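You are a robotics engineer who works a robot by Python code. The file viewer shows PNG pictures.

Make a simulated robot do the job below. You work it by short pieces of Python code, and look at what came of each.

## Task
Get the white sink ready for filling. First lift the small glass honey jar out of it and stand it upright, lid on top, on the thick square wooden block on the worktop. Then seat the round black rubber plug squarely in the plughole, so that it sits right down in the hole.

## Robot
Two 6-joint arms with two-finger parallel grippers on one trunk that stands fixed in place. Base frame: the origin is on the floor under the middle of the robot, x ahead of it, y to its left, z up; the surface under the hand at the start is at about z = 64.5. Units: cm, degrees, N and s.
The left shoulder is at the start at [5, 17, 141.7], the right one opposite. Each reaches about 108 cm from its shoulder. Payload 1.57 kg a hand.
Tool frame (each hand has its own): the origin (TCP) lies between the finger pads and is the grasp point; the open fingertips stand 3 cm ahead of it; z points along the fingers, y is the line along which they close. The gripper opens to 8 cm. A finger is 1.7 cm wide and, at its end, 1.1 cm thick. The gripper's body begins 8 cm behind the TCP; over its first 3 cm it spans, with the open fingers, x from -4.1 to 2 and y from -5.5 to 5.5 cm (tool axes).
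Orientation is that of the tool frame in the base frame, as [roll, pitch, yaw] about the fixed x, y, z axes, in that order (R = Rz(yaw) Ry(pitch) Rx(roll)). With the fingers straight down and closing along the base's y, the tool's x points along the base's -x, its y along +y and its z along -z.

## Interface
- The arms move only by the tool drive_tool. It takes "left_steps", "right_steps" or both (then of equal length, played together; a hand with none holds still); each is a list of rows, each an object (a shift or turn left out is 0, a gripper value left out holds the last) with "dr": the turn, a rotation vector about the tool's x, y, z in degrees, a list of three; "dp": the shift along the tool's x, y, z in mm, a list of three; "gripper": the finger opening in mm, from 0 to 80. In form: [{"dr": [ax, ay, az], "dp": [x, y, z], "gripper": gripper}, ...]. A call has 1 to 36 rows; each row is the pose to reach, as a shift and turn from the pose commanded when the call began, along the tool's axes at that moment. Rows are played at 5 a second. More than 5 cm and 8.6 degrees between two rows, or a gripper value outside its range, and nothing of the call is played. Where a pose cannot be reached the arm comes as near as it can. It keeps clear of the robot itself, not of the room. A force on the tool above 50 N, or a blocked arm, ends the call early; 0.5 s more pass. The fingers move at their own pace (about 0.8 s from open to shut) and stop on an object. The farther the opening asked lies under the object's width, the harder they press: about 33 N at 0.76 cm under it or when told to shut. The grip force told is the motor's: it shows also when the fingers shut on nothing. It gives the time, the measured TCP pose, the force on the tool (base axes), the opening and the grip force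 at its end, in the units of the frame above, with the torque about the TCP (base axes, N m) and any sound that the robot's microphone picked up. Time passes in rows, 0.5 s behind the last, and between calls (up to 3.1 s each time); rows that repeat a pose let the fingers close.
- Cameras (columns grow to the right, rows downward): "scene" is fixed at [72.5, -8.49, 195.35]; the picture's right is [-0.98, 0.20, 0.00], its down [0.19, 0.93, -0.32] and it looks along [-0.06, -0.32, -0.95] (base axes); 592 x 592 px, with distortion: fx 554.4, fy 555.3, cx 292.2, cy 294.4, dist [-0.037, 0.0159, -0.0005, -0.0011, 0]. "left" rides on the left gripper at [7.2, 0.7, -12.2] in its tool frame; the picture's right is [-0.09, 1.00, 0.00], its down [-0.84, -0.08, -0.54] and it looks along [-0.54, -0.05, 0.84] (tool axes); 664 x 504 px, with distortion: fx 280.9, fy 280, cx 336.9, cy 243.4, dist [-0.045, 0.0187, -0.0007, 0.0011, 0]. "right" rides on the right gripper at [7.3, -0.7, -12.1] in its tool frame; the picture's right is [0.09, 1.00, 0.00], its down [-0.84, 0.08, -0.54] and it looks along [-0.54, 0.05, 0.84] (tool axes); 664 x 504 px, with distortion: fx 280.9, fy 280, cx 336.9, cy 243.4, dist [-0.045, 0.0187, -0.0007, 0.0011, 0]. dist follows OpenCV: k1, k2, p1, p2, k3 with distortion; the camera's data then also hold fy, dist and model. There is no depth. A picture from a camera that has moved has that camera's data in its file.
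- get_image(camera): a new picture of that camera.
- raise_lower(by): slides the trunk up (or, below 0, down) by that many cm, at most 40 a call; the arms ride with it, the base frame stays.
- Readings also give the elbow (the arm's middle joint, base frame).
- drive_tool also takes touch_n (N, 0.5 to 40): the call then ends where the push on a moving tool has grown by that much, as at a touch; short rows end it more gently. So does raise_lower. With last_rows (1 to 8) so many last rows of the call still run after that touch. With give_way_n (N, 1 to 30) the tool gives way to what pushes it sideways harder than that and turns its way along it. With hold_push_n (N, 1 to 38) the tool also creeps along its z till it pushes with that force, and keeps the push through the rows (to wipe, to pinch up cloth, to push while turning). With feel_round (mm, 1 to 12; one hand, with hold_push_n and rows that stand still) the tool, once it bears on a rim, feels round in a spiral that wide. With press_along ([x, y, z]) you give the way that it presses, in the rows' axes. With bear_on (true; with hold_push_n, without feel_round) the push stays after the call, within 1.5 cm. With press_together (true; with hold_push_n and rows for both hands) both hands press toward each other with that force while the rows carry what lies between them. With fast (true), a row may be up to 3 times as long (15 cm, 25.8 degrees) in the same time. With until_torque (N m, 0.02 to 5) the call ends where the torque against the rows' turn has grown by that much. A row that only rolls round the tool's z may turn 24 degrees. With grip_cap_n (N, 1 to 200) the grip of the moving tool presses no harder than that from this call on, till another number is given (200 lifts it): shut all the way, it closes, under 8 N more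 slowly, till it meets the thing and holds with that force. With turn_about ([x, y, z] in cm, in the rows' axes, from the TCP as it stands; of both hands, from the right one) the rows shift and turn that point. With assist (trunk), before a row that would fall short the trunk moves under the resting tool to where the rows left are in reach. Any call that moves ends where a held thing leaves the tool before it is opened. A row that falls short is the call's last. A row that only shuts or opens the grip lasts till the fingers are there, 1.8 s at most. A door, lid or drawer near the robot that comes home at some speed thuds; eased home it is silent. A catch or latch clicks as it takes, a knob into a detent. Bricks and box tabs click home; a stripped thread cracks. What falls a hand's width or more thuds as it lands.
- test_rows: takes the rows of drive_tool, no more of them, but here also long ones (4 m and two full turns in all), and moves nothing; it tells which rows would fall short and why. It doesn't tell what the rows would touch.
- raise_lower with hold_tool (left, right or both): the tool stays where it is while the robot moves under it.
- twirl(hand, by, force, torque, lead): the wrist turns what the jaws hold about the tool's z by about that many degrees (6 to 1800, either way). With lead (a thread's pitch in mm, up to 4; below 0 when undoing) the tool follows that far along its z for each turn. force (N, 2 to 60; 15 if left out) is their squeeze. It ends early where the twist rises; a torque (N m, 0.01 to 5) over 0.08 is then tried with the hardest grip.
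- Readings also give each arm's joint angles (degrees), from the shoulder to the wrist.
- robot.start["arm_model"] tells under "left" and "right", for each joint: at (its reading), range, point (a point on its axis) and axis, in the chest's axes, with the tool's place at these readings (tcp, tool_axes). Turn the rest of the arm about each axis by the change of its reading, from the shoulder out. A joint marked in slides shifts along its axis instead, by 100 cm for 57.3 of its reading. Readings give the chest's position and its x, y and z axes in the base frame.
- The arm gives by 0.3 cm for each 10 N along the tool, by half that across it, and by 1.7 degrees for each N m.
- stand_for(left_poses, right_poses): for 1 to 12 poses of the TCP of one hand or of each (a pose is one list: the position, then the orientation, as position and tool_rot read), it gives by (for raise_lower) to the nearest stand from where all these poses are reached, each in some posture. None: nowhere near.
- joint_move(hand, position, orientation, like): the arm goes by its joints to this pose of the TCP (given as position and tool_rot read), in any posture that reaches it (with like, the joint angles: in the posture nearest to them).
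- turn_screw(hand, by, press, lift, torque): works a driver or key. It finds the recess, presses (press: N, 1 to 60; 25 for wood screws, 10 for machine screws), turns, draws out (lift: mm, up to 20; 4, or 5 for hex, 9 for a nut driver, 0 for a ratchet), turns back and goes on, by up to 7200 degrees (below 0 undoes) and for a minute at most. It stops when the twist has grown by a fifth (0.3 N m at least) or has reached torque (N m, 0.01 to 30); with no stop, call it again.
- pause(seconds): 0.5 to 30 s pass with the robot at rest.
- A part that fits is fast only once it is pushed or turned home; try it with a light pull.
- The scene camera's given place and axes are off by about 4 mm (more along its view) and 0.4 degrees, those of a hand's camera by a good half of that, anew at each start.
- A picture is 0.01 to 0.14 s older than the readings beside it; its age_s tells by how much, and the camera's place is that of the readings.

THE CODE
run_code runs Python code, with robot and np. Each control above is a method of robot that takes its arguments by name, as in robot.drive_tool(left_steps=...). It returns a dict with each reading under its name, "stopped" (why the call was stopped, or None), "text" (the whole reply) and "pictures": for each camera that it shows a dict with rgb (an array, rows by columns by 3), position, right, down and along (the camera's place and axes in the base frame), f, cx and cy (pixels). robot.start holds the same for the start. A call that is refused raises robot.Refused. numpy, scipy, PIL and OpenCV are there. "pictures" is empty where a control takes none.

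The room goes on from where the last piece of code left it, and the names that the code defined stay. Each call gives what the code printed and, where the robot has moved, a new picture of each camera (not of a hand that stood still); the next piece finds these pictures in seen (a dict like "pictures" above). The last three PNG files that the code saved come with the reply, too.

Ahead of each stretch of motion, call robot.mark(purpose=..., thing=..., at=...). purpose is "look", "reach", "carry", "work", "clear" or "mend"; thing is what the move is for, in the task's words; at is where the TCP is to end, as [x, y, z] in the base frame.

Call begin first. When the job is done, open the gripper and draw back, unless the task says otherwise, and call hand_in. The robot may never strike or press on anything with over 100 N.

Request:
begin()

```text
The code runs in /workdir/runs/start0.
time_s: 0.0
left_position: [79.34, 16.92, 119.4]
left_tool_rot: [179.9, -0.1, 180.0]
left_wrist_force: [-0.1, 0.3, -0.2]
left_ft_torque: [-0.01, -0.02, -0.01]
left_opening: 8.01
left_finger_force: 0.0
left_joint angles: [0.0, 0.0, 7.9, 11.7, 0.0, -89.9, 0.0]
left_elbow: [69.24, 16.62, 141.73]
right_position: [45.9, -53.1, 119.49]
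right_tool_rot: [180.0, -0.2, -180.0]
right_wrist_force: [-0.7, -1.0, 0.4]
right_ft_torque: [-0.01, -0.01, 0.01]
right_opening: 8.0
right_finger_force: 0.0
right_joint angles: [41.6, 0.0, 4.3, 3.9, 0.0, -90.0, -41.6]
right_elbow: [38.19, -46.21, 141.77]
trunk travel left (down, up): [-92.2, 4.8]
chest position: [0.16, -0.07, 141.65]
chest axes: [[1.0, 0.0, -0.0013], [0.0, 1.0, 0.0005], [0.0013, -0.0005, 1.0]]
at 0 s; pictures: scene, right, left
```

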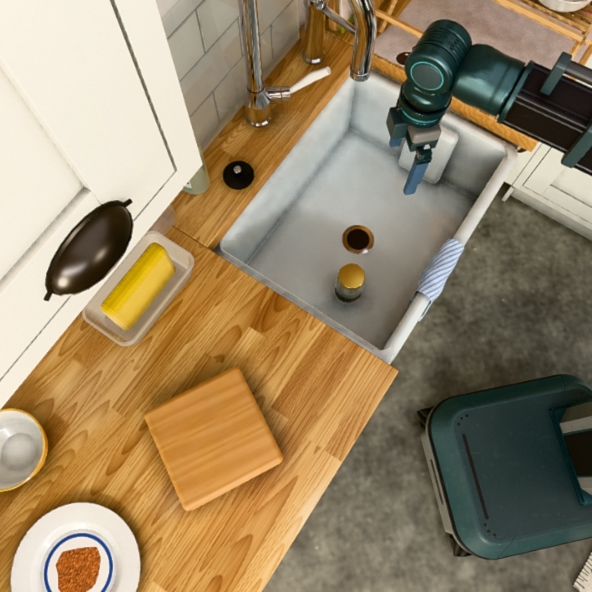

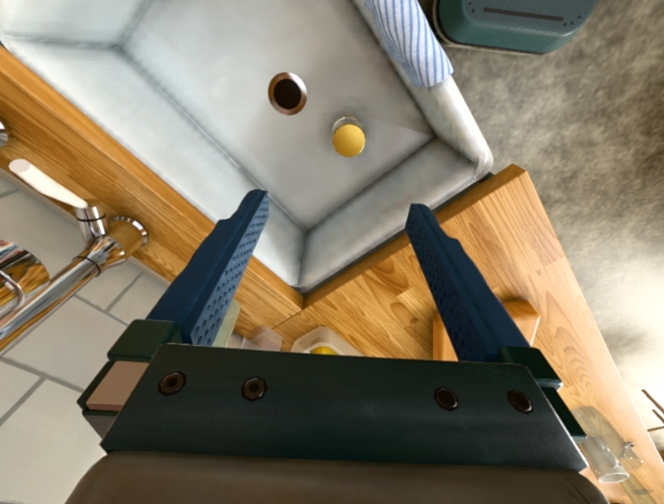

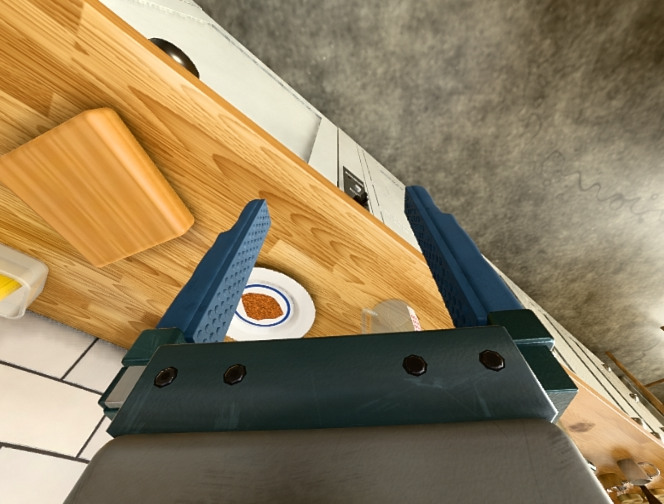

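```python
import cv2, json
from PIL import Image
from scipy.spatial.transform import Rotation as Rot
S=robot.start
print(S.keys())
for k,p in S['pictures'].items():
    print(k,{a:b for a,b in p.items() if a!='rgb'})
print(S['arm_model'])
def crop(p,x0,y0,x1,y1,s,name):
    im=Image.fromarray(p['rgb']).crop((x0,y0,x1,y1)).resize(((x1-x0)*s,(y1-y0)*s),Image.BICUBIC)
    im.save(name)
P0=S['pictures']
crop(P0['scene'],170,0,530,380,3,'a.png')
crop(P0['scene'],200,135,280,215,10,'b.png')
crop(P0['right'],250,50,400,180,6,'c.png')
```

```text
dict_keys(['stopped', 'text', 'time_s', 'left_position', 'left_tool_rot', 'left_wrist_force', 'left_ft_torque', 'left_opening', 'left_finger_force', 'left_joint angles', 'left_elbow', 'right_position', 'right_tool_rot', 'right_wrist_force', 'right_ft_torque', 'right_opening', 'right_finger_force', 'right_joint angles', 'right_elbow', 'trunk travel left (down, up)', 'chest position', 'chest axes', 'pictures', 'arm_model'])
scene {'position': array([ 72.5 ,  -8.49, 195.35]), 'right': array([-0.9806,  0.1958,  0.    ]), 'down': array([ 0.1852,  0.9275, -0.3248]), 'along': array([-0.0636, -0.3185, -0.9458]), 'f': 554.4, 'cx': 292.2, 'cy': 294.4, 'fy': 555.3, 'dist': array([-0.037 ,  0.0159, -0.0005, -0.0011,  0.    ]), 'model': 'radial', 'age_s': 0.021}
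right {'position': array([ 38.61, -53.63, 131.82]), 'right': array([-9.120e-02,  9.959e-01,  4.000e-04]), 'down': array([0.8378, 0.0765, 0.5406]), 'along': array([ 0.5383,  0.0496, -0.8412]), 'f': 280.9, 'cx': 336.9, 'cy': 243.4, 'fy': 280.0, 'dist': array([-0.045 ,  0.0187, -0.0007,  0.0011,  0.    ]), 'model': 'radial', 'age_s': 0.034}
left {'position': array([ 72.11,  17.58, 131.67]), 'right': array([0.091 , 0.9959, 0.0011]), 'down': array([ 0.8364, -0.0771,  0.5426]), 'along': array([ 0.5404, -0.0485, -0.84  ]), 'f': 280.9, 'cx': 336.9, 'cy': 243.4, 'fy': 280.0, 'dist': array([-0.045 ,  0.0187, -0.0007,  0.0011,  0.    ]), 'model': 'radial', 'age_s': 0.036}
{'left': {'at': [-0.01, 0.0, 7.93, 11.66, -0.02, -89.95, 0.03], 'range': [[-107.0, 107.0], [0.0, 0.0], [0.0, 14.0], [0.0, 14.0], [-164.0, 164.0], [-115.0, 115.0], [-172.0, 172.0]], 'point': [[4.83, 17.07, -10.93], [4.82, 17.08, 0.07], [46.66, 17.07, 0.12], [69.02, 17.07, 0.15], [69.02, 17.07, 0.15], [79.02, 17.07, 0.17], [79.03, 17.06, -6.33]], 'axis': [[-0.0013, 0.0005, 1.0], [0.0, 0.0, 0.0], [1.0, -0.0001, 0.0013], [1.0, -0.0001, 0.0013], [-1.0, 0.0001, -0.0013], [-0.0002, -1.0, 0.0002], [-0.0022, 0.0002, 1.0]], 'slides': [False, False, True, True, False, False, False], 'tcp': [79.07, 17.06, -21.83], 'tool_axes': [[-1.0, -0.0004, -0.0022], [-0.0004, 1.0, -0.0002], [0.0022, -0.0002, -1.0]]}, 'right': {'at': [41.55, 0.01, 4.32, 3.91, 0.01, -89.99, -41.55], 'range': [[-107.0, 107.0], [0.0, 0.0], [0.0, 14.0], [0.0, 14.0], [-164.0, 164.0], [-115.0, 115.0], [-172.0, 172.0]], 'point': [[4.83, -16.93, -10.91], [4.82, -16.92, 0.09], [31.41, -40.5, 0.14], [38.02, -46.35, 0.15], [38.02, -46.35, 0.15], [45.5, -52.98, 0.16], [45.51, -52.99, -6.34]], 'axis': [[0.0013, -0.0005, -1.0], [0.0, 0.0, 0.0], [0.7484, -0.6633, 0.0013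], [0.7484, -0.6633, 0.0013], [0.7484, -0.6633, 0.0013], [-0.6633, -0.7484, -0.0006], [0.0015, -0.0006, -1.0]], 'slides': [False, False, True, True, False, False, False], 'tcp': [45.53, -53.0, -21.84], 'tool_axes': [[-1.0, 0.0, -0.0015], [0.0, 1.0, -0.0006], [0.0015, -0.0006, -1.0]]}}
at 0 s; pictures: a.png, b.png, c.png
```

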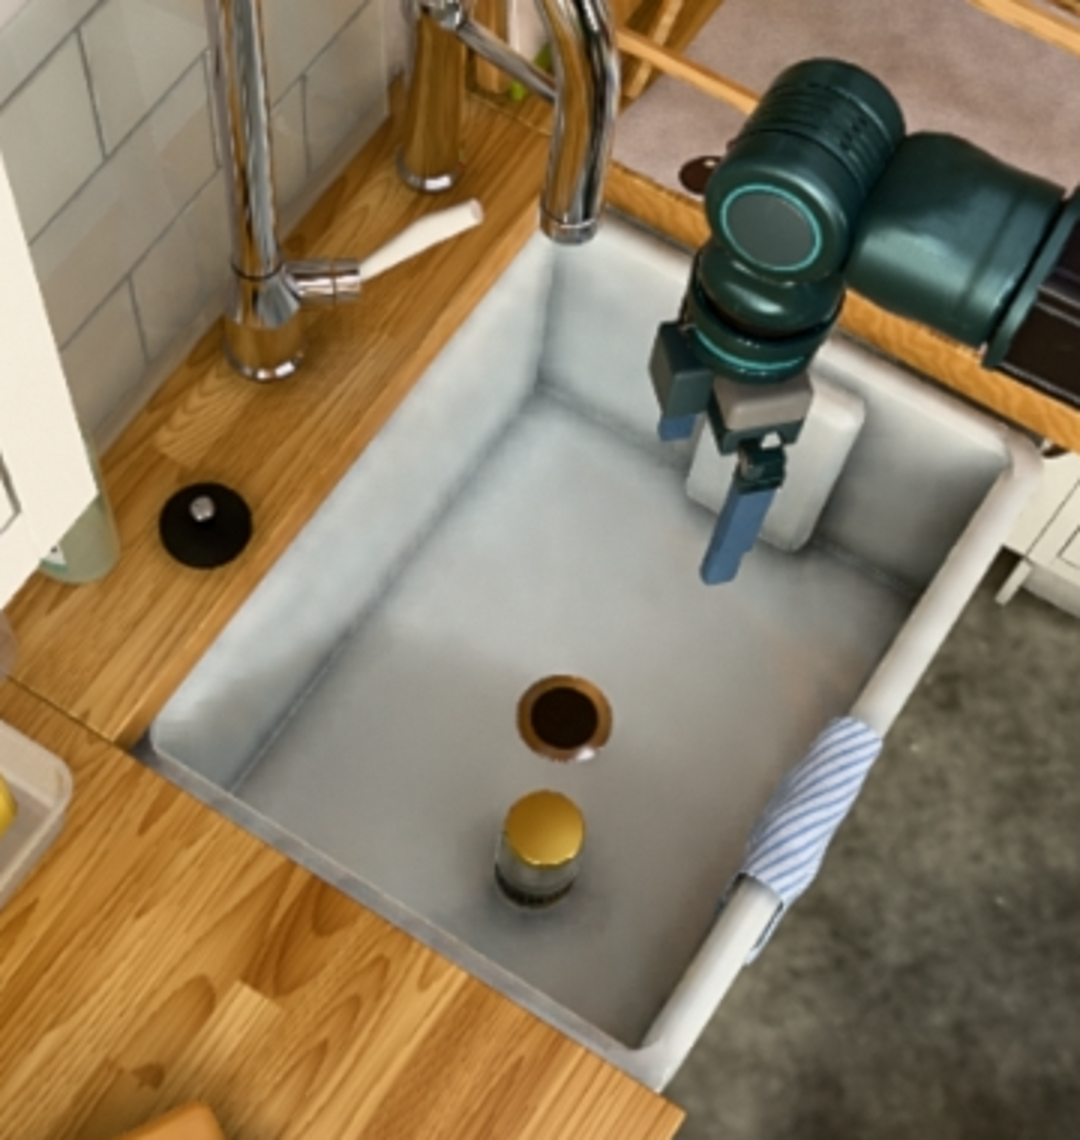

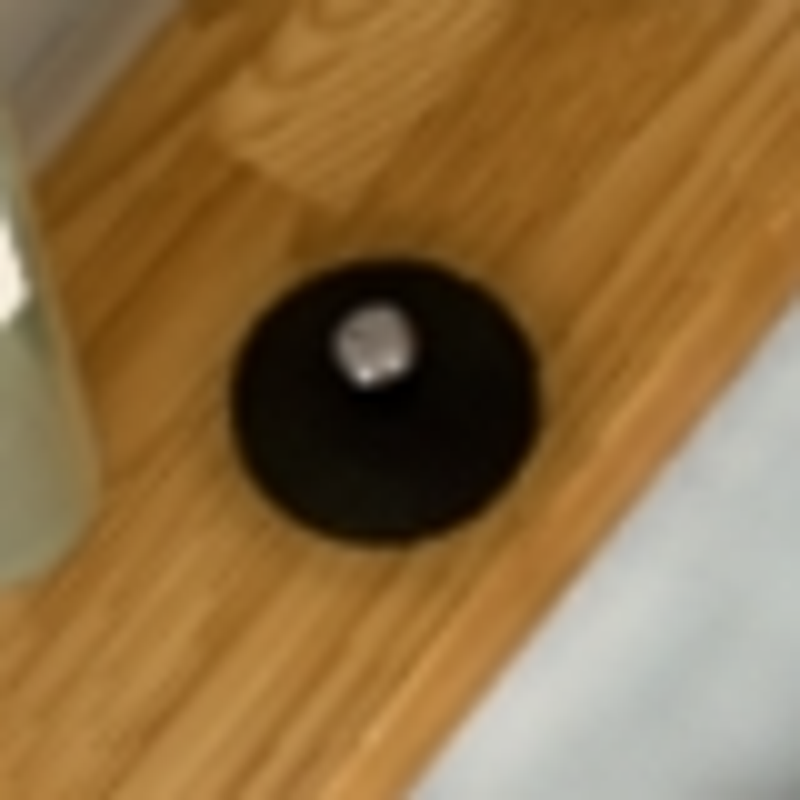

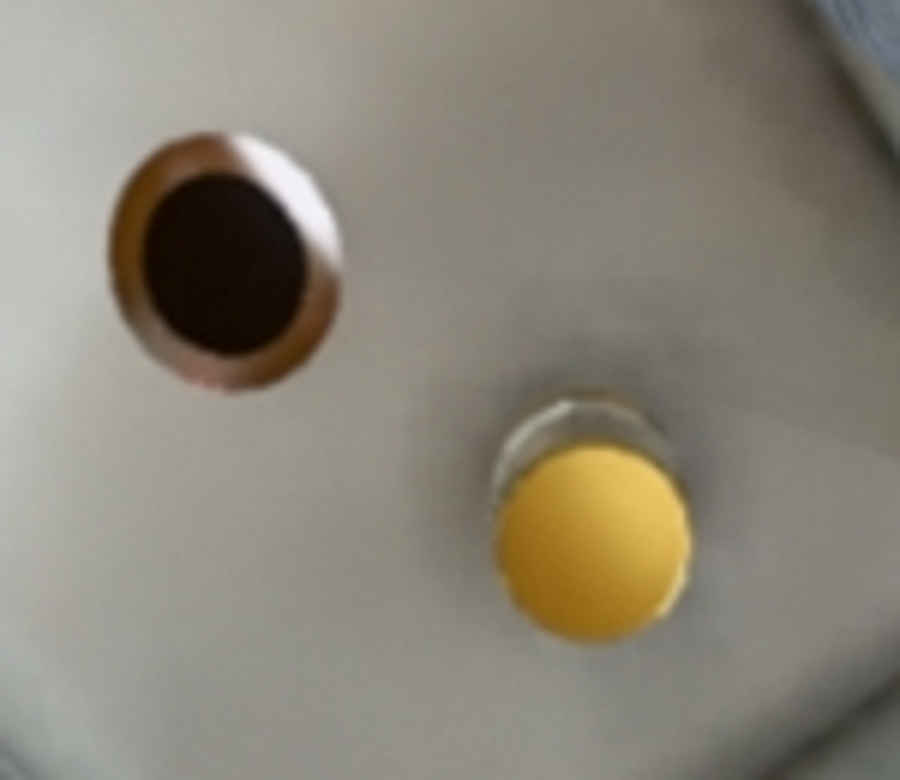

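```python
np.set_printoptions(precision=2,suppress=True,linewidth=150)
def Kof(p): return np.array([[p['f'],0,p['cx']],[0,p.get('fy',p['f']),p['cy']],[0,0,1.]])
def Rof(p):
    R=np.array([p['right'],p['down'],p['along']],float).T
    u,s,vt=np.linalg.svd(R); return u@vt
def ray(p,uv):
    n=cv2.undistortPoints(np.array([[uv]],float),Kof(p),np.array(p['dist'],float))[0,0]
    d=Rof(p)@np.array([n[0],n[1],1]); return np.array(p['position'],float),d/np.linalg.norm(d)
def onz(p,uv,z):
    o,d=ray(p,uv); return o+d*(z-o[2])/d[2]
def proj(p,X):
    X=np.atleast_2d(np.array(X,float)); c=(X-np.array(p['position']))@Rof(p)
    return cv2.projectPoints(c,np.zeros(3),np.zeros(3),Kof(p),np.array(p['dist'],float))[0][:,0]
def tri(*obs):
    A=np.zeros((3,3));b=np.zeros(3);rs=[]
    for p,uv in obs:
        o,d=ray(p,uv);M=np.eye(3)-np.outer(d,d);A+=M;b+=M@o;rs.append((o,M))
    X=np.linalg.solve(A,b); return X,[round(float(np.linalg.norm(M@(X-o))),2) for o,M in rs]
sc,rc,lc=P0['scene'],P0['right'],P0['left']
def c2p(x0,y0,s,u,v): return (x0+(u+.5)/s-.5,y0+(v+.5)/s-.5)
print('hole',tri((sc,c2p(170,0,3,564,717)),(rc,c2p(250,50,6,225,262))))
print('lid',tri((sc,c2p(170,0,3,544,827)),(rc,c2p(250,50,6,594,545))))
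print('counter corner',tri((sc,(398,371)),(rc,(526,170))))
print('sink back corner cut',tri((sc,(212,249)),(rc,(303,309))))
crop(sc,120,340,310,530,5,'a.png')
crop(lc,0,80,220,300,4,'b.png')
crop(rc,0,0,664,504,2,'c.png')
```

```text
hole (array([ 44.42, -63.56,  65.92]), [0.0, 0.0])
lid (array([ 50.46, -50.29,  76.87]), [0.03, 0.03])
counter corner (array([ 48.9 , -24.52,  91.52]), [0.06, 0.06])
sink back corner cut (array([ 79.71, -56.27,  92.24]), [0.35, 0.35])
at 0 s; pictures: a.png, b.png, c.png
```

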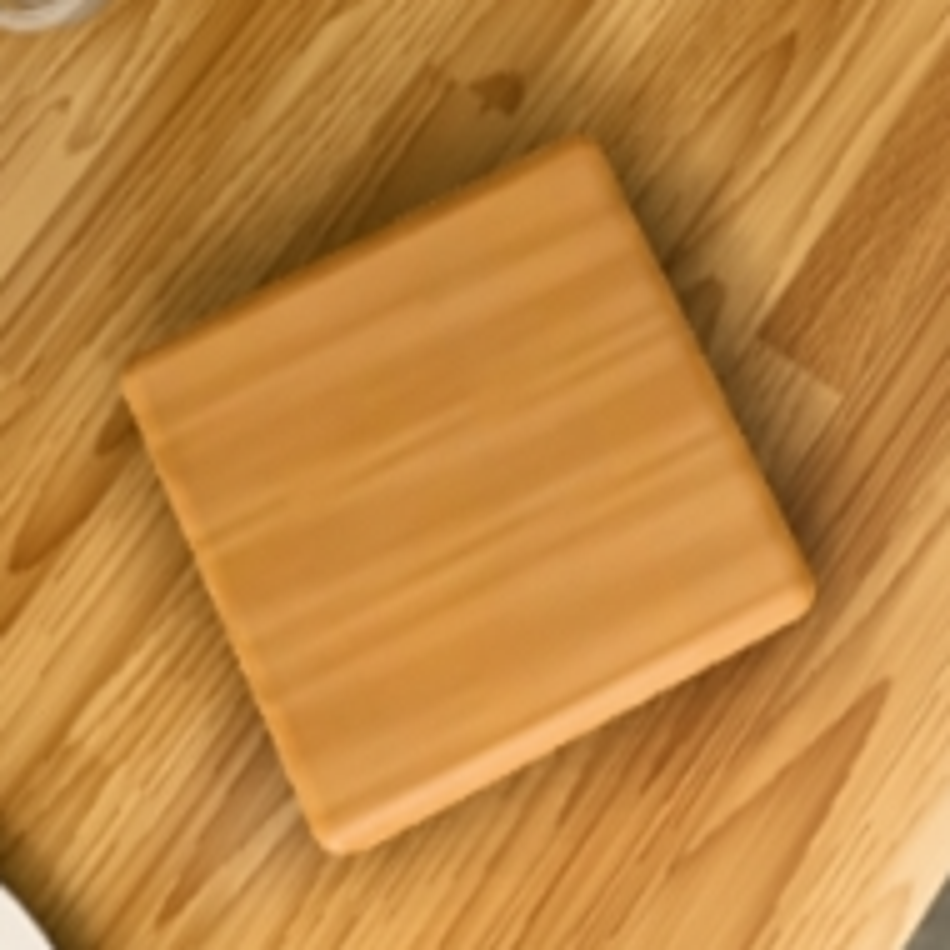

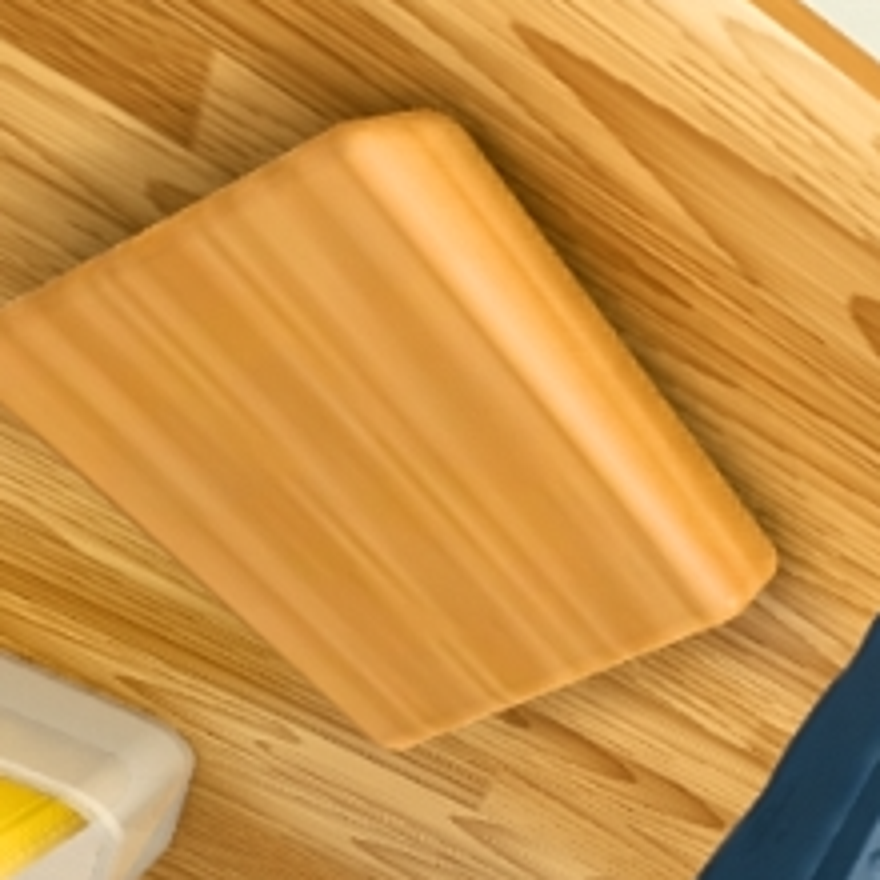

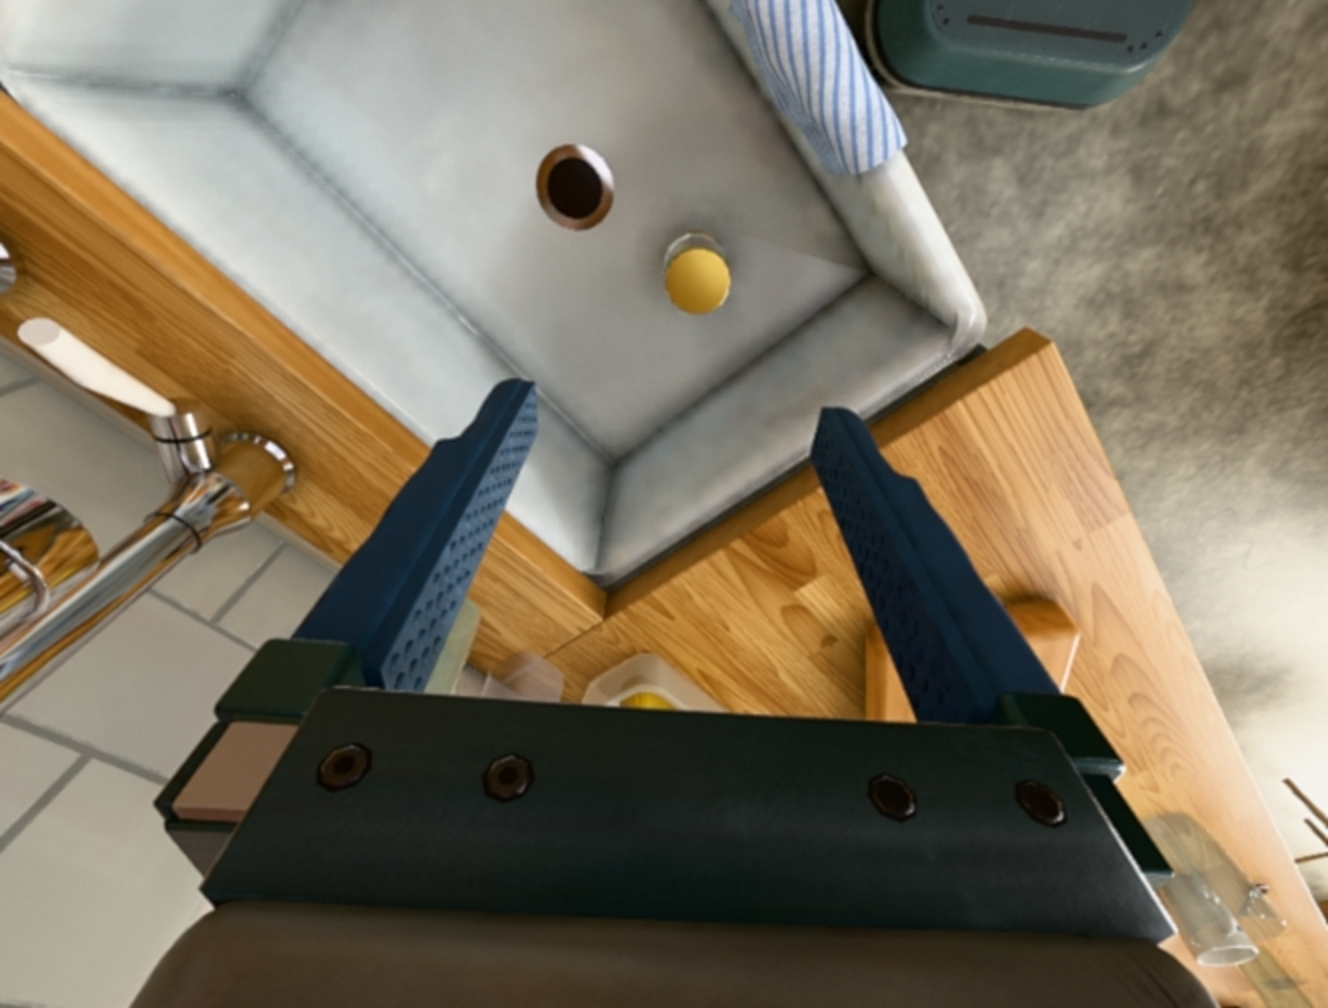

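```python
print('rim front-left outer corner',tri((sc,c2p(170,0,3,660,1085)),(rc,c2p(0,0,2,980,338))))
print('rim front-left inner corner',tri((sc,c2p(170,0,3,640,1050)),(rc,c2p(0,0,2,955,328))))
print('rim back-left inner corner',tri((sc,c2p(170,0,3,155,742)),(rc,c2p(0,0,2,597,572))))
print('floor back-right corner',tri((sc,c2p(170,0,3,541,385)),(rc,c2p(0,0,2,238,95))))
print('cloth corner',tri((sc,c2p(170,0,3,785,905)),(rc,c2p(0,0,2,903,148))))
print('lever tip',tri((sc,c2p(170,0,3,476,211)),(rc,c2p(0,0,2,38,333))))
print('tap base',tri((sc,c2p(170,0,3,264,350)),(rc,c2p(0,0,2,255,472))))
for n,uv in dict(a=(585,150),b=(130,380),c=(335,830),d=(805,590)).items():
    print(n,onz(sc,c2p(120,340,5,*uv),95))
print('blk d',tri((sc,c2p(120,340,5,800,585)),(lc,c2p(0,80,4,345,135))))
print('blk c',tri((sc,c2p(120,340,5,335,830)),(lc,c2p(0,80,4,715,620))))
print('blk b',tri((sc,c2p(120,340,5,126,380)),(lc,c2p(0,80,4,395,745))))
print('wood mark',tri((sc,c2p(120,340,5,838,400)),(lc,c2p(0,80,4,216,52))))
for z in (86,88,90):
  print(z,'front rim',onz(sc,c2p(170,0,3,660,1085),z),onz(sc,c2p(170,0,3,1040,450),z),'cloth',onz(sc,c2p(170,0,3,770,895),z),onz(sc,c2p(170,0,3,865,730),z))
print('plug',onz(sc,c2p(200,135,10,386,402),92.5),[onz(sc,c2p(200,135,10,374,345),z) for z in (94,95,96,97)])
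crop(sc,370,0,592,222,5,'a.png')
```

```text
rim front-left outer corner (array([ 49.73, -27.58,  87.95]), [0.66, 0.66])
rim front-left inner corner (array([ 49.79, -29.92,  87.35]), [0.05, 0.05])
rim back-left inner corner (array([ 77.89, -58.03,  87.81]), [0.02, 0.02])
floor back-right corner (array([ 39.04, -95.49,  67.52]), [0.05, 0.05])
cloth corner (array([ 37.77, -37.85,  87.49]), [0.28, 0.28])
lever tip (array([ 49.8 , -84.68, 104.55]), [0.04, 0.04])
tap base (array([ 64.92, -85.37,  93.13]), [0.36, 0.36])
a [ 78.57 -30.03  95.  ]
b [ 95.9  -24.99  95.  ]
c [90.79 -8.58 95.  ]
d [ 73.61 -13.22  95.  ]
blk d (array([ 73.89, -13.41,  94.97]), [0.14, 0.14])
blk c (array([91.05, -8.39, 95.72]), [0.43, 0.43])
blk b (array([ 96.24, -24.91,  95.09]), [0.24, 0.24])
wood mark (array([ 71.34, -19.87,  90.61]), [0.17, 0.17])
86 front rim [ 48.74 -27.58  86.  ] [  7.39 -69.78  86.  ] cloth [ 37.85 -39.05  86.  ] [ 27.67 -49.79  86.  ]
88 front rim [ 49.17 -27.23  88.  ] [  8.58 -68.66  88.  ] cloth [ 38.49 -38.49  88.  ] [ 28.49 -49.04  88.  ]
90 front rim [ 49.61 -26.88  90.  ] [  9.77 -67.54  90.  ] cloth [ 39.12 -37.93  90.  ] [ 29.31 -48.28  90.  ]
plug [ 71.58 -71.65  92.5 ] [array([ 71.61, -72.13,  94.  ]), array([ 71.62, -71.5 ,  95.  ]), array([ 71.63, -70.87,  96.  ]), array([ 71.64, -70.24,  97.  ])]
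at 0 s; pictures: a.png
```

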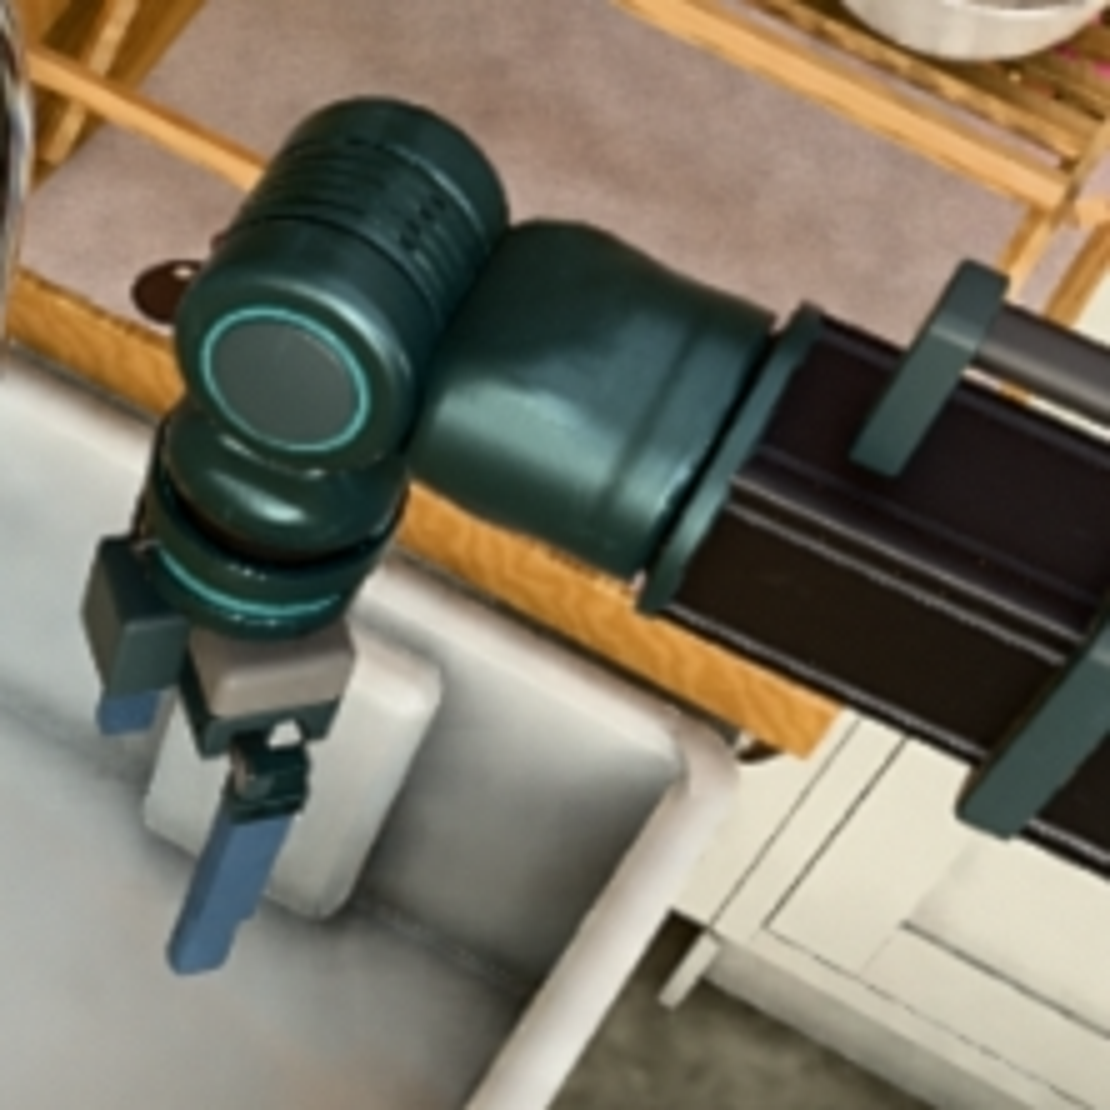

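```python
def T(**k):
    try:
        r=robot.test_rows(**k); print(r['text'])
    except Exception as e: print('ERR',e)
T(right_steps=[{'dp':[0,0,z]} for z in (10,20,30,50,80,120,200,400)])
T(right_steps=[{'dp':[0,0,z]} for z in (10,20,30,50,80,120,200,400)],left_steps=[{'dp':[0,0,z]} for z in (10,20,30,50,80,120,200,400)])
print(robot.stand_for(right_poses=[[50.4,-50.3,75,180,0,180]])['text'])
print(robot.stand_for(right_poses=[[44.4,-63.5,70,180,0,180]])['text'])
print(robot.stand_for(right_poses=[[85,-19,105,180,0,180]])['text'])
print(robot.stand_for(right_poses=[[71.6,-71.6,96,180,0,180]])['text'])
crop(sc,0,0,300,300,4,'a.png')
crop(sc,320,210,390,320,10,'b.png')
```

```text
right hand would fall short: row 1, 2, 3, 4, 5, 6, 7, 8 (row 1: the arm can't take that pose from this posture; short by 1.0 cm and 0.0 degrees; the last pose is in reach with the trunk moved by -40.0 cm; with assist the robot looks for a place from which the rows are in reach)
left hand would fall short: row 1, 2, 3, 4, 5, 6, 7, 8 (row 1: the arm can't take that pose from this posture; short by 1.0 cm and 0.0 degrees; the last pose is in reach with the trunk moved by -40.0 cm; with assist the robot looks for a place from which the rows are in reach)
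right hand would fall short: row 1, 2, 3, 4, 5, 6, 7, 8 (row 1: the arm can't take that pose from this posture; short by 1.0 cm and 0.0 degrees; the last pose is in reach with the trunk moved by -40.0 cm; with assist the robot looks for a place from which the rows are in reach)
by: None
by: None
by: None
by: None
at 0 s; pictures: scene, a.png, b.png
```

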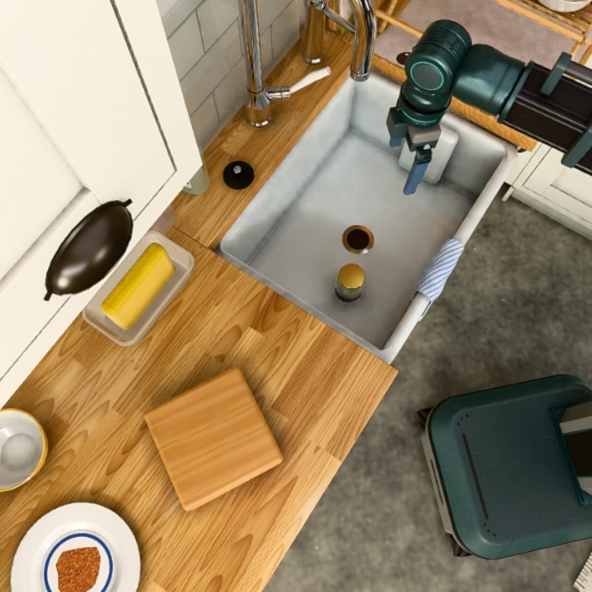

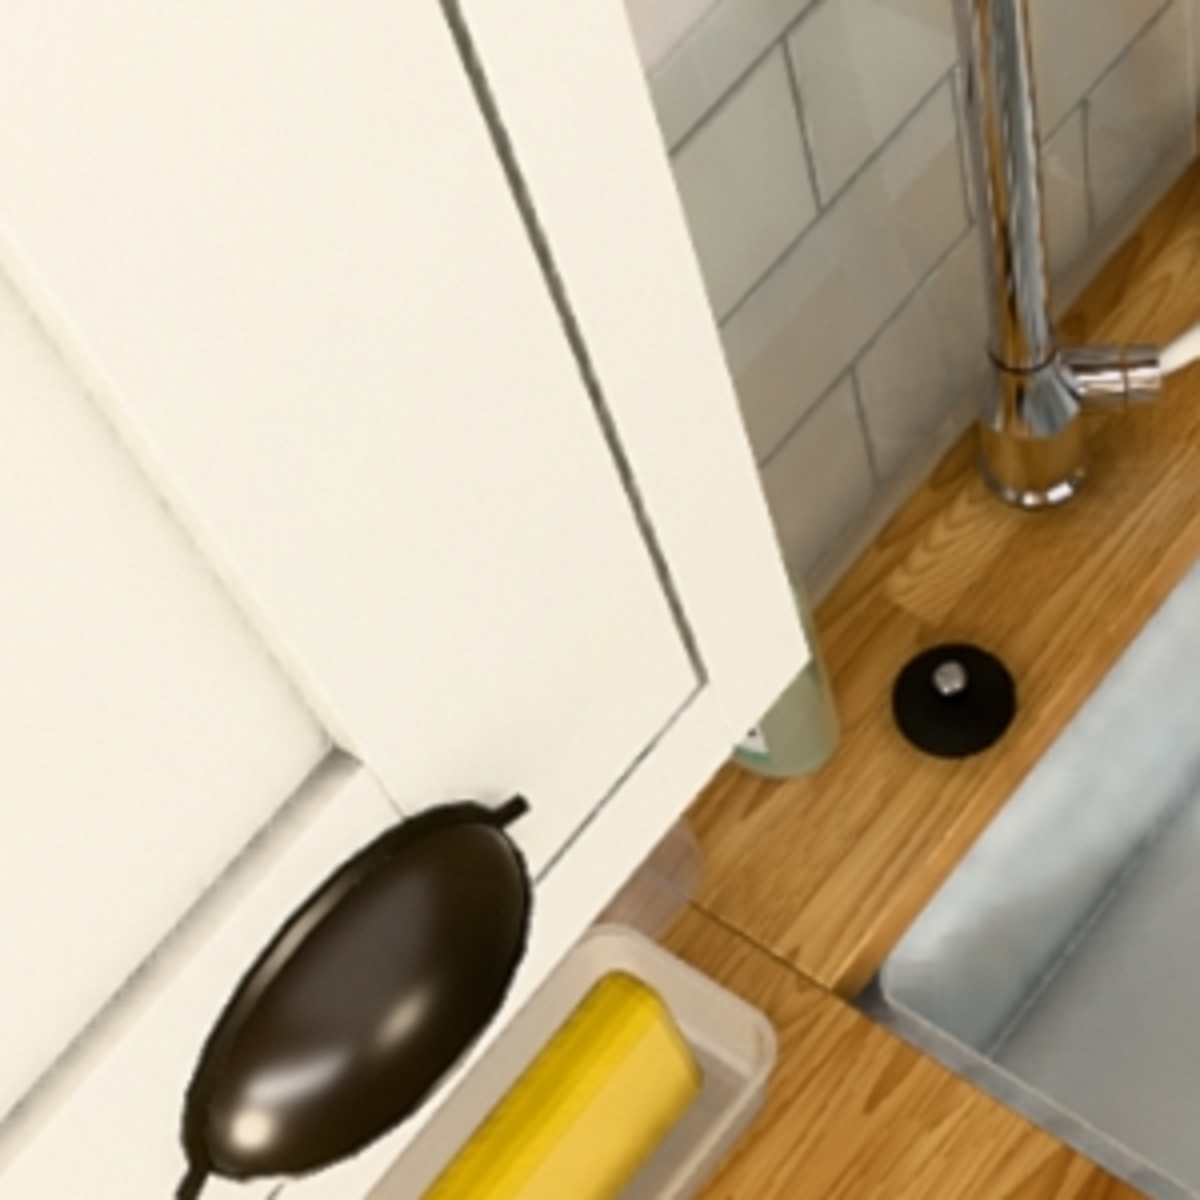

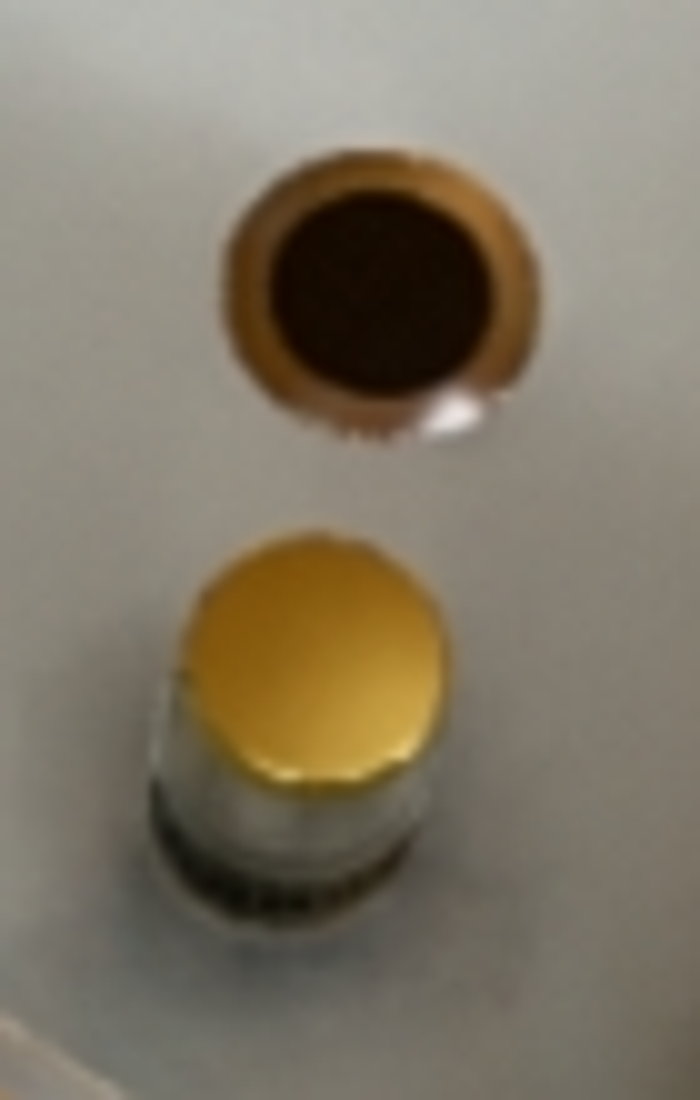

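```python
from scipy.ndimage import map_coordinates, gaussian_filter
from scipy.optimize import least_squares
nn=np.array([0.714,-0.70]);tt=np.array([0.70,0.714]);O=np.array([48.9,-24.5])
def nt(X): return np.array([(X[:2]-O)@nn,(X[:2]-O)@tt,X[2]])
print('front edge',nt(onz(sc,(264,590),91.3)))
print('wall',nt(onz(sc,(225,127),91.3)),nt(onz(sc,(298,42),91.3)))
for z in (135,140,145,150): print('cab',z,onz(sc,(202,164),z),nt(onz(sc,(202,164),z)))
for z in (110,115,120,125,130): print('spout',z,onz(sc,(360,77),z),nt(onz(sc,(360,77),z)))
print('tap',nt(np.array([64.9,-85.4,92])),'plug',nt(np.array([71.6,-71.6,92])),'block',nt(np.array([84.8,-19.2,95])))
print('bottle',[onz(sc,(u/4,v/4),91.5) for u,v in [(838,720),(790,775),(740,765),(785,725)]])
def edges(p,C,r,fun,w=0.25,n=72,sign=0,ang=None):
    img=fun(p['rgb'].astype(float)); pts=[]
    for a in (np.linspace(0,2*np.pi,n,endpoint=False) if ang is None else ang):
        s=np.linspace(1-w,1+w,61)
        X=np.array(C)+np.outer(s*r,[np.cos(a),np.sin(a),0]); uv=proj(p,X)
        v=map_coordinates(img,[uv[:,1],uv[:,0]],order=3); g=np.gradient(gaussian_filter(v,2))
        g=np.abs(g) if sign==0 else g*sign
        i=np.argmax(g[3:-3])+3; pts.append(uv[i])
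    return np.array(pts)
def fitc(obs,x0,fixz=None):
    def res(x):
        z=x[2] if fixz is None else fixz
        return np.concatenate([[np.linalg.norm(onz(p,uv,z)[:2]-x[:2])-x[3] for uv in pts] for p,pts in obs])
    r=least_squares(res,x0,loss='soft_l1',f_scale=0.04); return r.x,np.std(r.fun)
gray=lambda a:a.mean(2); yel=lambda a:(a[...,0]-a[...,2])
H=[44.42,-63.56,65.92]
ob=[(p,edges(p,H,2.85,gray,sign=1,w=0.2)) for p in (sc,rc)]
print('hole',fitc(ob,H+[2.85]),[fitc([o],H+[2.85],65.9) for o in ob])
J=[50.46,-50.29,76.87]
obj=[(p,edges(p,J,3.05,yel,sign=-1)) for p in (sc,rc)]
print('lid',fitc(obj,J+[3]),[fitc([o],J+[3],76.8) for o in obj])
print('jar bottom',[onz(sc,c2p(320,210,10,*uv),65.5) for uv in [(150,800),(280,930),(425,810)]],[onz(rc,c2p(250,50,6,*uv),65.5) for uv in [(492,490),(582,390)]])
```

```text
front edge [ 0.28 44.84 91.3 ]
wall [ 59.12 -26.67  91.3 ] [ 58.51 -55.59  91.3 ]
cab 135 [ 76.16 -47.97 135.  ] [ 35.89   2.32 135.  ]
cab 140 [ 75.85 -44.7  140.  ] [ 33.38   4.45 140.  ]
cab 145 [ 75.55 -41.43 145.  ] [ 30.88   6.57 145.  ]
cab 150 [ 75.25 -38.16 150.  ] [ 28.37   8.69 150.  ]
spout 110 [ 45.65 -77.31 110.  ] [ 34.65 -39.98 110.  ]
spout 115 [ 47.22 -73.28 115.  ] [ 32.95 -36.   115.  ]
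spout 120 [ 48.8  -69.24 120.  ] [ 31.25 -32.02 120.  ]
spout 125 [ 50.37 -65.21 125.  ] [ 29.55 -28.04 125.  ]
spout 130 [ 51.94 -61.18 130.  ] [ 27.85 -24.06 130.  ]
tap [ 54.05 -32.28  92.  ] plug [ 49.18 -17.74  92.  ] block [21.92 28.91 95.  ]
bottle [array([ 77.78, -72.2 ,  91.5 ]), array([ 80.76, -69.42,  91.5 ]), array([ 83.27, -70.54,  91.5 ]), array([ 80.6 , -72.46,  91.5 ])]
hole (array([ 44.5 , -63.53,  66.01,   2.9 ]), np.float64(0.059939173707315635)) [(array([ 44.43, -63.51,  65.82,   2.91]), np.float64(0.029089330768636203)), (array([ 44.56, -63.6 ,  65.92,   2.9 ]), np.float64(0.024175110097026598))]
lid (array([ 50.45, -50.27,  76.69,   3.05]), np.float64(0.07205400345954659)) [(array([ 50.4 , -50.17,  76.88,   3.05]), np.float64(0.05082724865168345)), (array([ 50.47, -50.33,  76.87,   3.02]), np.float64(0.02078182596145756))]
jar bottom [array([ 53.2, -51.4,  65.5]), array([ 50.8 , -47.46,  65.5 ]), array([ 46.55, -49.81,  65.5 ])] [array([ 51.29, -53.65,  65.5 ]), array([ 47.52, -50.68,  65.5 ])]
at 0 s; pictures: none, as the robot has not moved
```

```python
last=dict(S)
def Rt(r,h): return Rot.from_euler('xyz',r[h+'_tool_rot'],degrees=True)
DOWN=Rot.from_euler('xyz',[180,0,180],degrees=True)
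def ease(n): s=np.arange(1,n+1)/n; return 3*s**2-2*s**3
def rows(h,pts,Rg=None,grip=None):
    R0=Rt(last,h);p0=np.array(last[h+'_position']);out=[];n=len(pts)
    rv=(R0.inv()*Rg).as_rotvec(degrees=True) if Rg is not None else np.zeros(3)
    for i,(p,s) in enumerate(zip(pts,ease(n))):
        d={'dp':[float(v) for v in R0.inv().apply(np.array(p)-p0)*10],'dr':[float(v) for v in rv*s]}
        if grip is not None: d['gripper']=float(grip[i] if hasattr(grip,'__len__') else grip)
        out.append(d)
    return out
def line(h,xy,n):
    p0=np.array(last[h+'_position']);p1=np.array([xy[0],xy[1],p0[2]])
    return [p0+(p1-p0)*s for s in ease(n)]
def show(r):
    global last
    last={**last,**r}
    print({k:r.get(k) for k in ('stopped','time_s','right_position','right_tool_rot','right_wrist_force','right_ft_torque','right_opening','right_finger_force','right_elbow','left_position','left_wrist_force')})
    return r
robot.mark(purpose='reach',thing='small glass honey jar',at=[50.45,-50.3,73.5])
r=show(robot.drive_tool(right_steps=rows('right',line('right',(50.45,-50.3),6),DOWN),left_steps=rows('left',line('left',(65,17),6))))
r=show(robot.raise_lower(by=-35))
print(r['text'])
```

```text
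{'stopped': None, 'time_s': 1.7, 'right_position': [50.48, -50.32, 119.6], 'right_tool_rot': [-179.9, 0.2, 180.0], 'right_wrist_force': [0.3, -0.6, 1.0], 'right_ft_torque': [-0.02, -0.05, 0.0], 'right_opening': 8.0, 'right_finger_force': 0.0, 'right_elbow': [42.31, -43.99, 141.48], 'left_position': [65.0, 17.05, 119.61], 'left_wrist_force': [-0.1, -0.2, 0.8]}
{'stopped': None, 'time_s': 6.2, 'right_position': [50.47, -50.22, 84.59], 'right_tool_rot': [-179.9, 0.2, 180.0], 'right_wrist_force': [-0.3, 0.5, -0.1], 'right_ft_torque': [-0.04, -0.02, 0.04], 'right_opening': 8.0, 'right_finger_force': 0.0, 'right_elbow': [42.52, -44.34, 106.85], 'left_position': [64.93, 17.09, 84.58], 'left_wrist_force': [0.9, 0.9, -0.6]}
time_s: 6.2
left_position: [64.93, 17.09, 84.58]
left_tool_rot: [179.9, -0.2, 180.0]
left_wrist_force: [0.9, 0.9, -0.6]
left_ft_torque: [0.01, -0.04, -0.02]
left_opening: 8.01
left_finger_force: 0.0
left_joint angles: [0.0, 0.0, 3.9, 7.5, -0.1, -90.0, 0.0]
left_elbow: [54.77, 17.01, 106.42]
right_position: [50.47, -50.22, 84.59]
right_tool_rot: [-179.9, 0.2, 180.0]
right_wrist_force: [-0.3, 0.5, -0.1]
right_ft_torque: [-0.04, -0.02, 0.04]
right_opening: 8.0
right_finger_force: 0.0
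right_joint angles: [36.3, 0.0, 4.8, 4.4, 0.1, -89.7, -36.3]
right_elbow: [42.52, -44.34, 106.85]
trunk travel left (down, up): [-57.2, 39.8]
chest position: [0.07, -0.05, 106.64]
chest axes: [[1.0, 0.0, -0.0011], [0.0, 1.0, 0.0005], [0.0011, -0.0005, 1.0]]
at 6 s; pictures: scene, right, left
```

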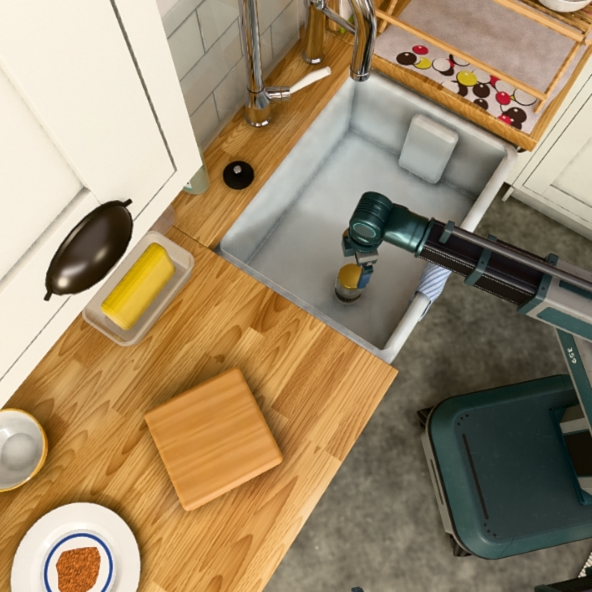

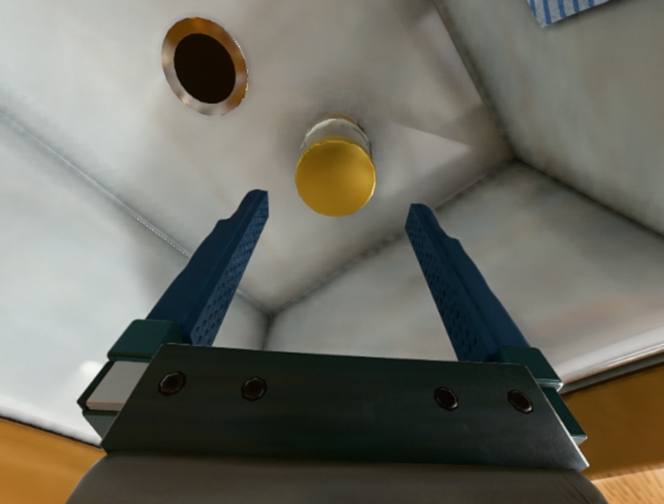

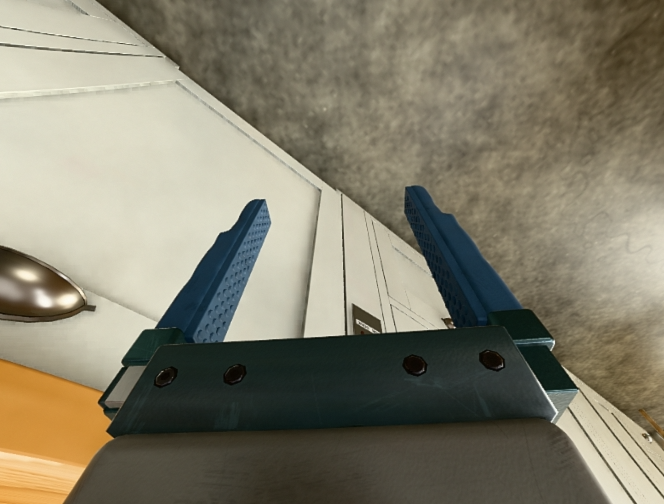

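```python
P1=dict(seen); r1=P1['right']
H=[44.5,-63.55,65.9]
oh1=(r1,edges(r1,H,2.9,gray,sign=1,w=0.2))
print('hole',fitc([ob[1],oh1],H+[2.9]),fitc(ob+[oh1],H+[2.9]),[fitc([oh1],H+[2.9],z) for z in (65.5,66)])
oj1=(r1,edges(r1,J,3.05,yel,sign=-1))
print('lid',fitc([obj[1],oj1],J+[3]),fitc(obj+[oj1],J+[3]),[fitc([oj1],J+[3],z) for z in (76,76.5,77)])
tcp=np.array(last['right_position']);R=Rt(last,'right')
print('tips',proj(r1,[tcp+R.apply(v) for v in ([0.85,-4,3],[-0.85,-4,3],[0.85,4,3],[-0.85,4,3])]))
crop(r1,140,0,460,260,4,'a.png')
crop(P1['scene'],392,180,592,400,5,'b.png')
crop(r1,150,5,270,125,8,'c.png')
```

```text
hole (array([ 44.62, -63.71,  65.13,   2.94]), np.float64(0.020898016747270935)) (array([ 44.52, -63.5 ,  65.93,   2.9 ]), np.float64(0.0810087980787329)) [(array([ 44.6 , -63.55,  65.9 ,   2.91]), np.float64(0.011584918779867184)), (array([ 44.57, -63.35,  65.9 ,   2.86]), np.float64(0.011399575488014886))]
lid (array([ 50.57, -50.33,  76.28,   3.06]), np.float64(0.05011438790454326)) (array([ 50.44, -50.32,  76.57,   3.04]), np.float64(0.0739740188604769)) [(array([ 50.65, -50.35,  76.84,   3.11]), np.float64(0.050070292279889544)), (array([ 50.46, -50.36,  76.86,   3.04]), np.float64(0.04883731051396761)), (array([ 50.28, -50.38,  76.92,   2.96]), np.float64(0.047604696380240924))]
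tips [[269.09 191.33]
 [270.08 217.38]
 [405.58 202.94]
 [399.5  227.81]]
at 6 s; pictures: a.png, b.png, c.png
```

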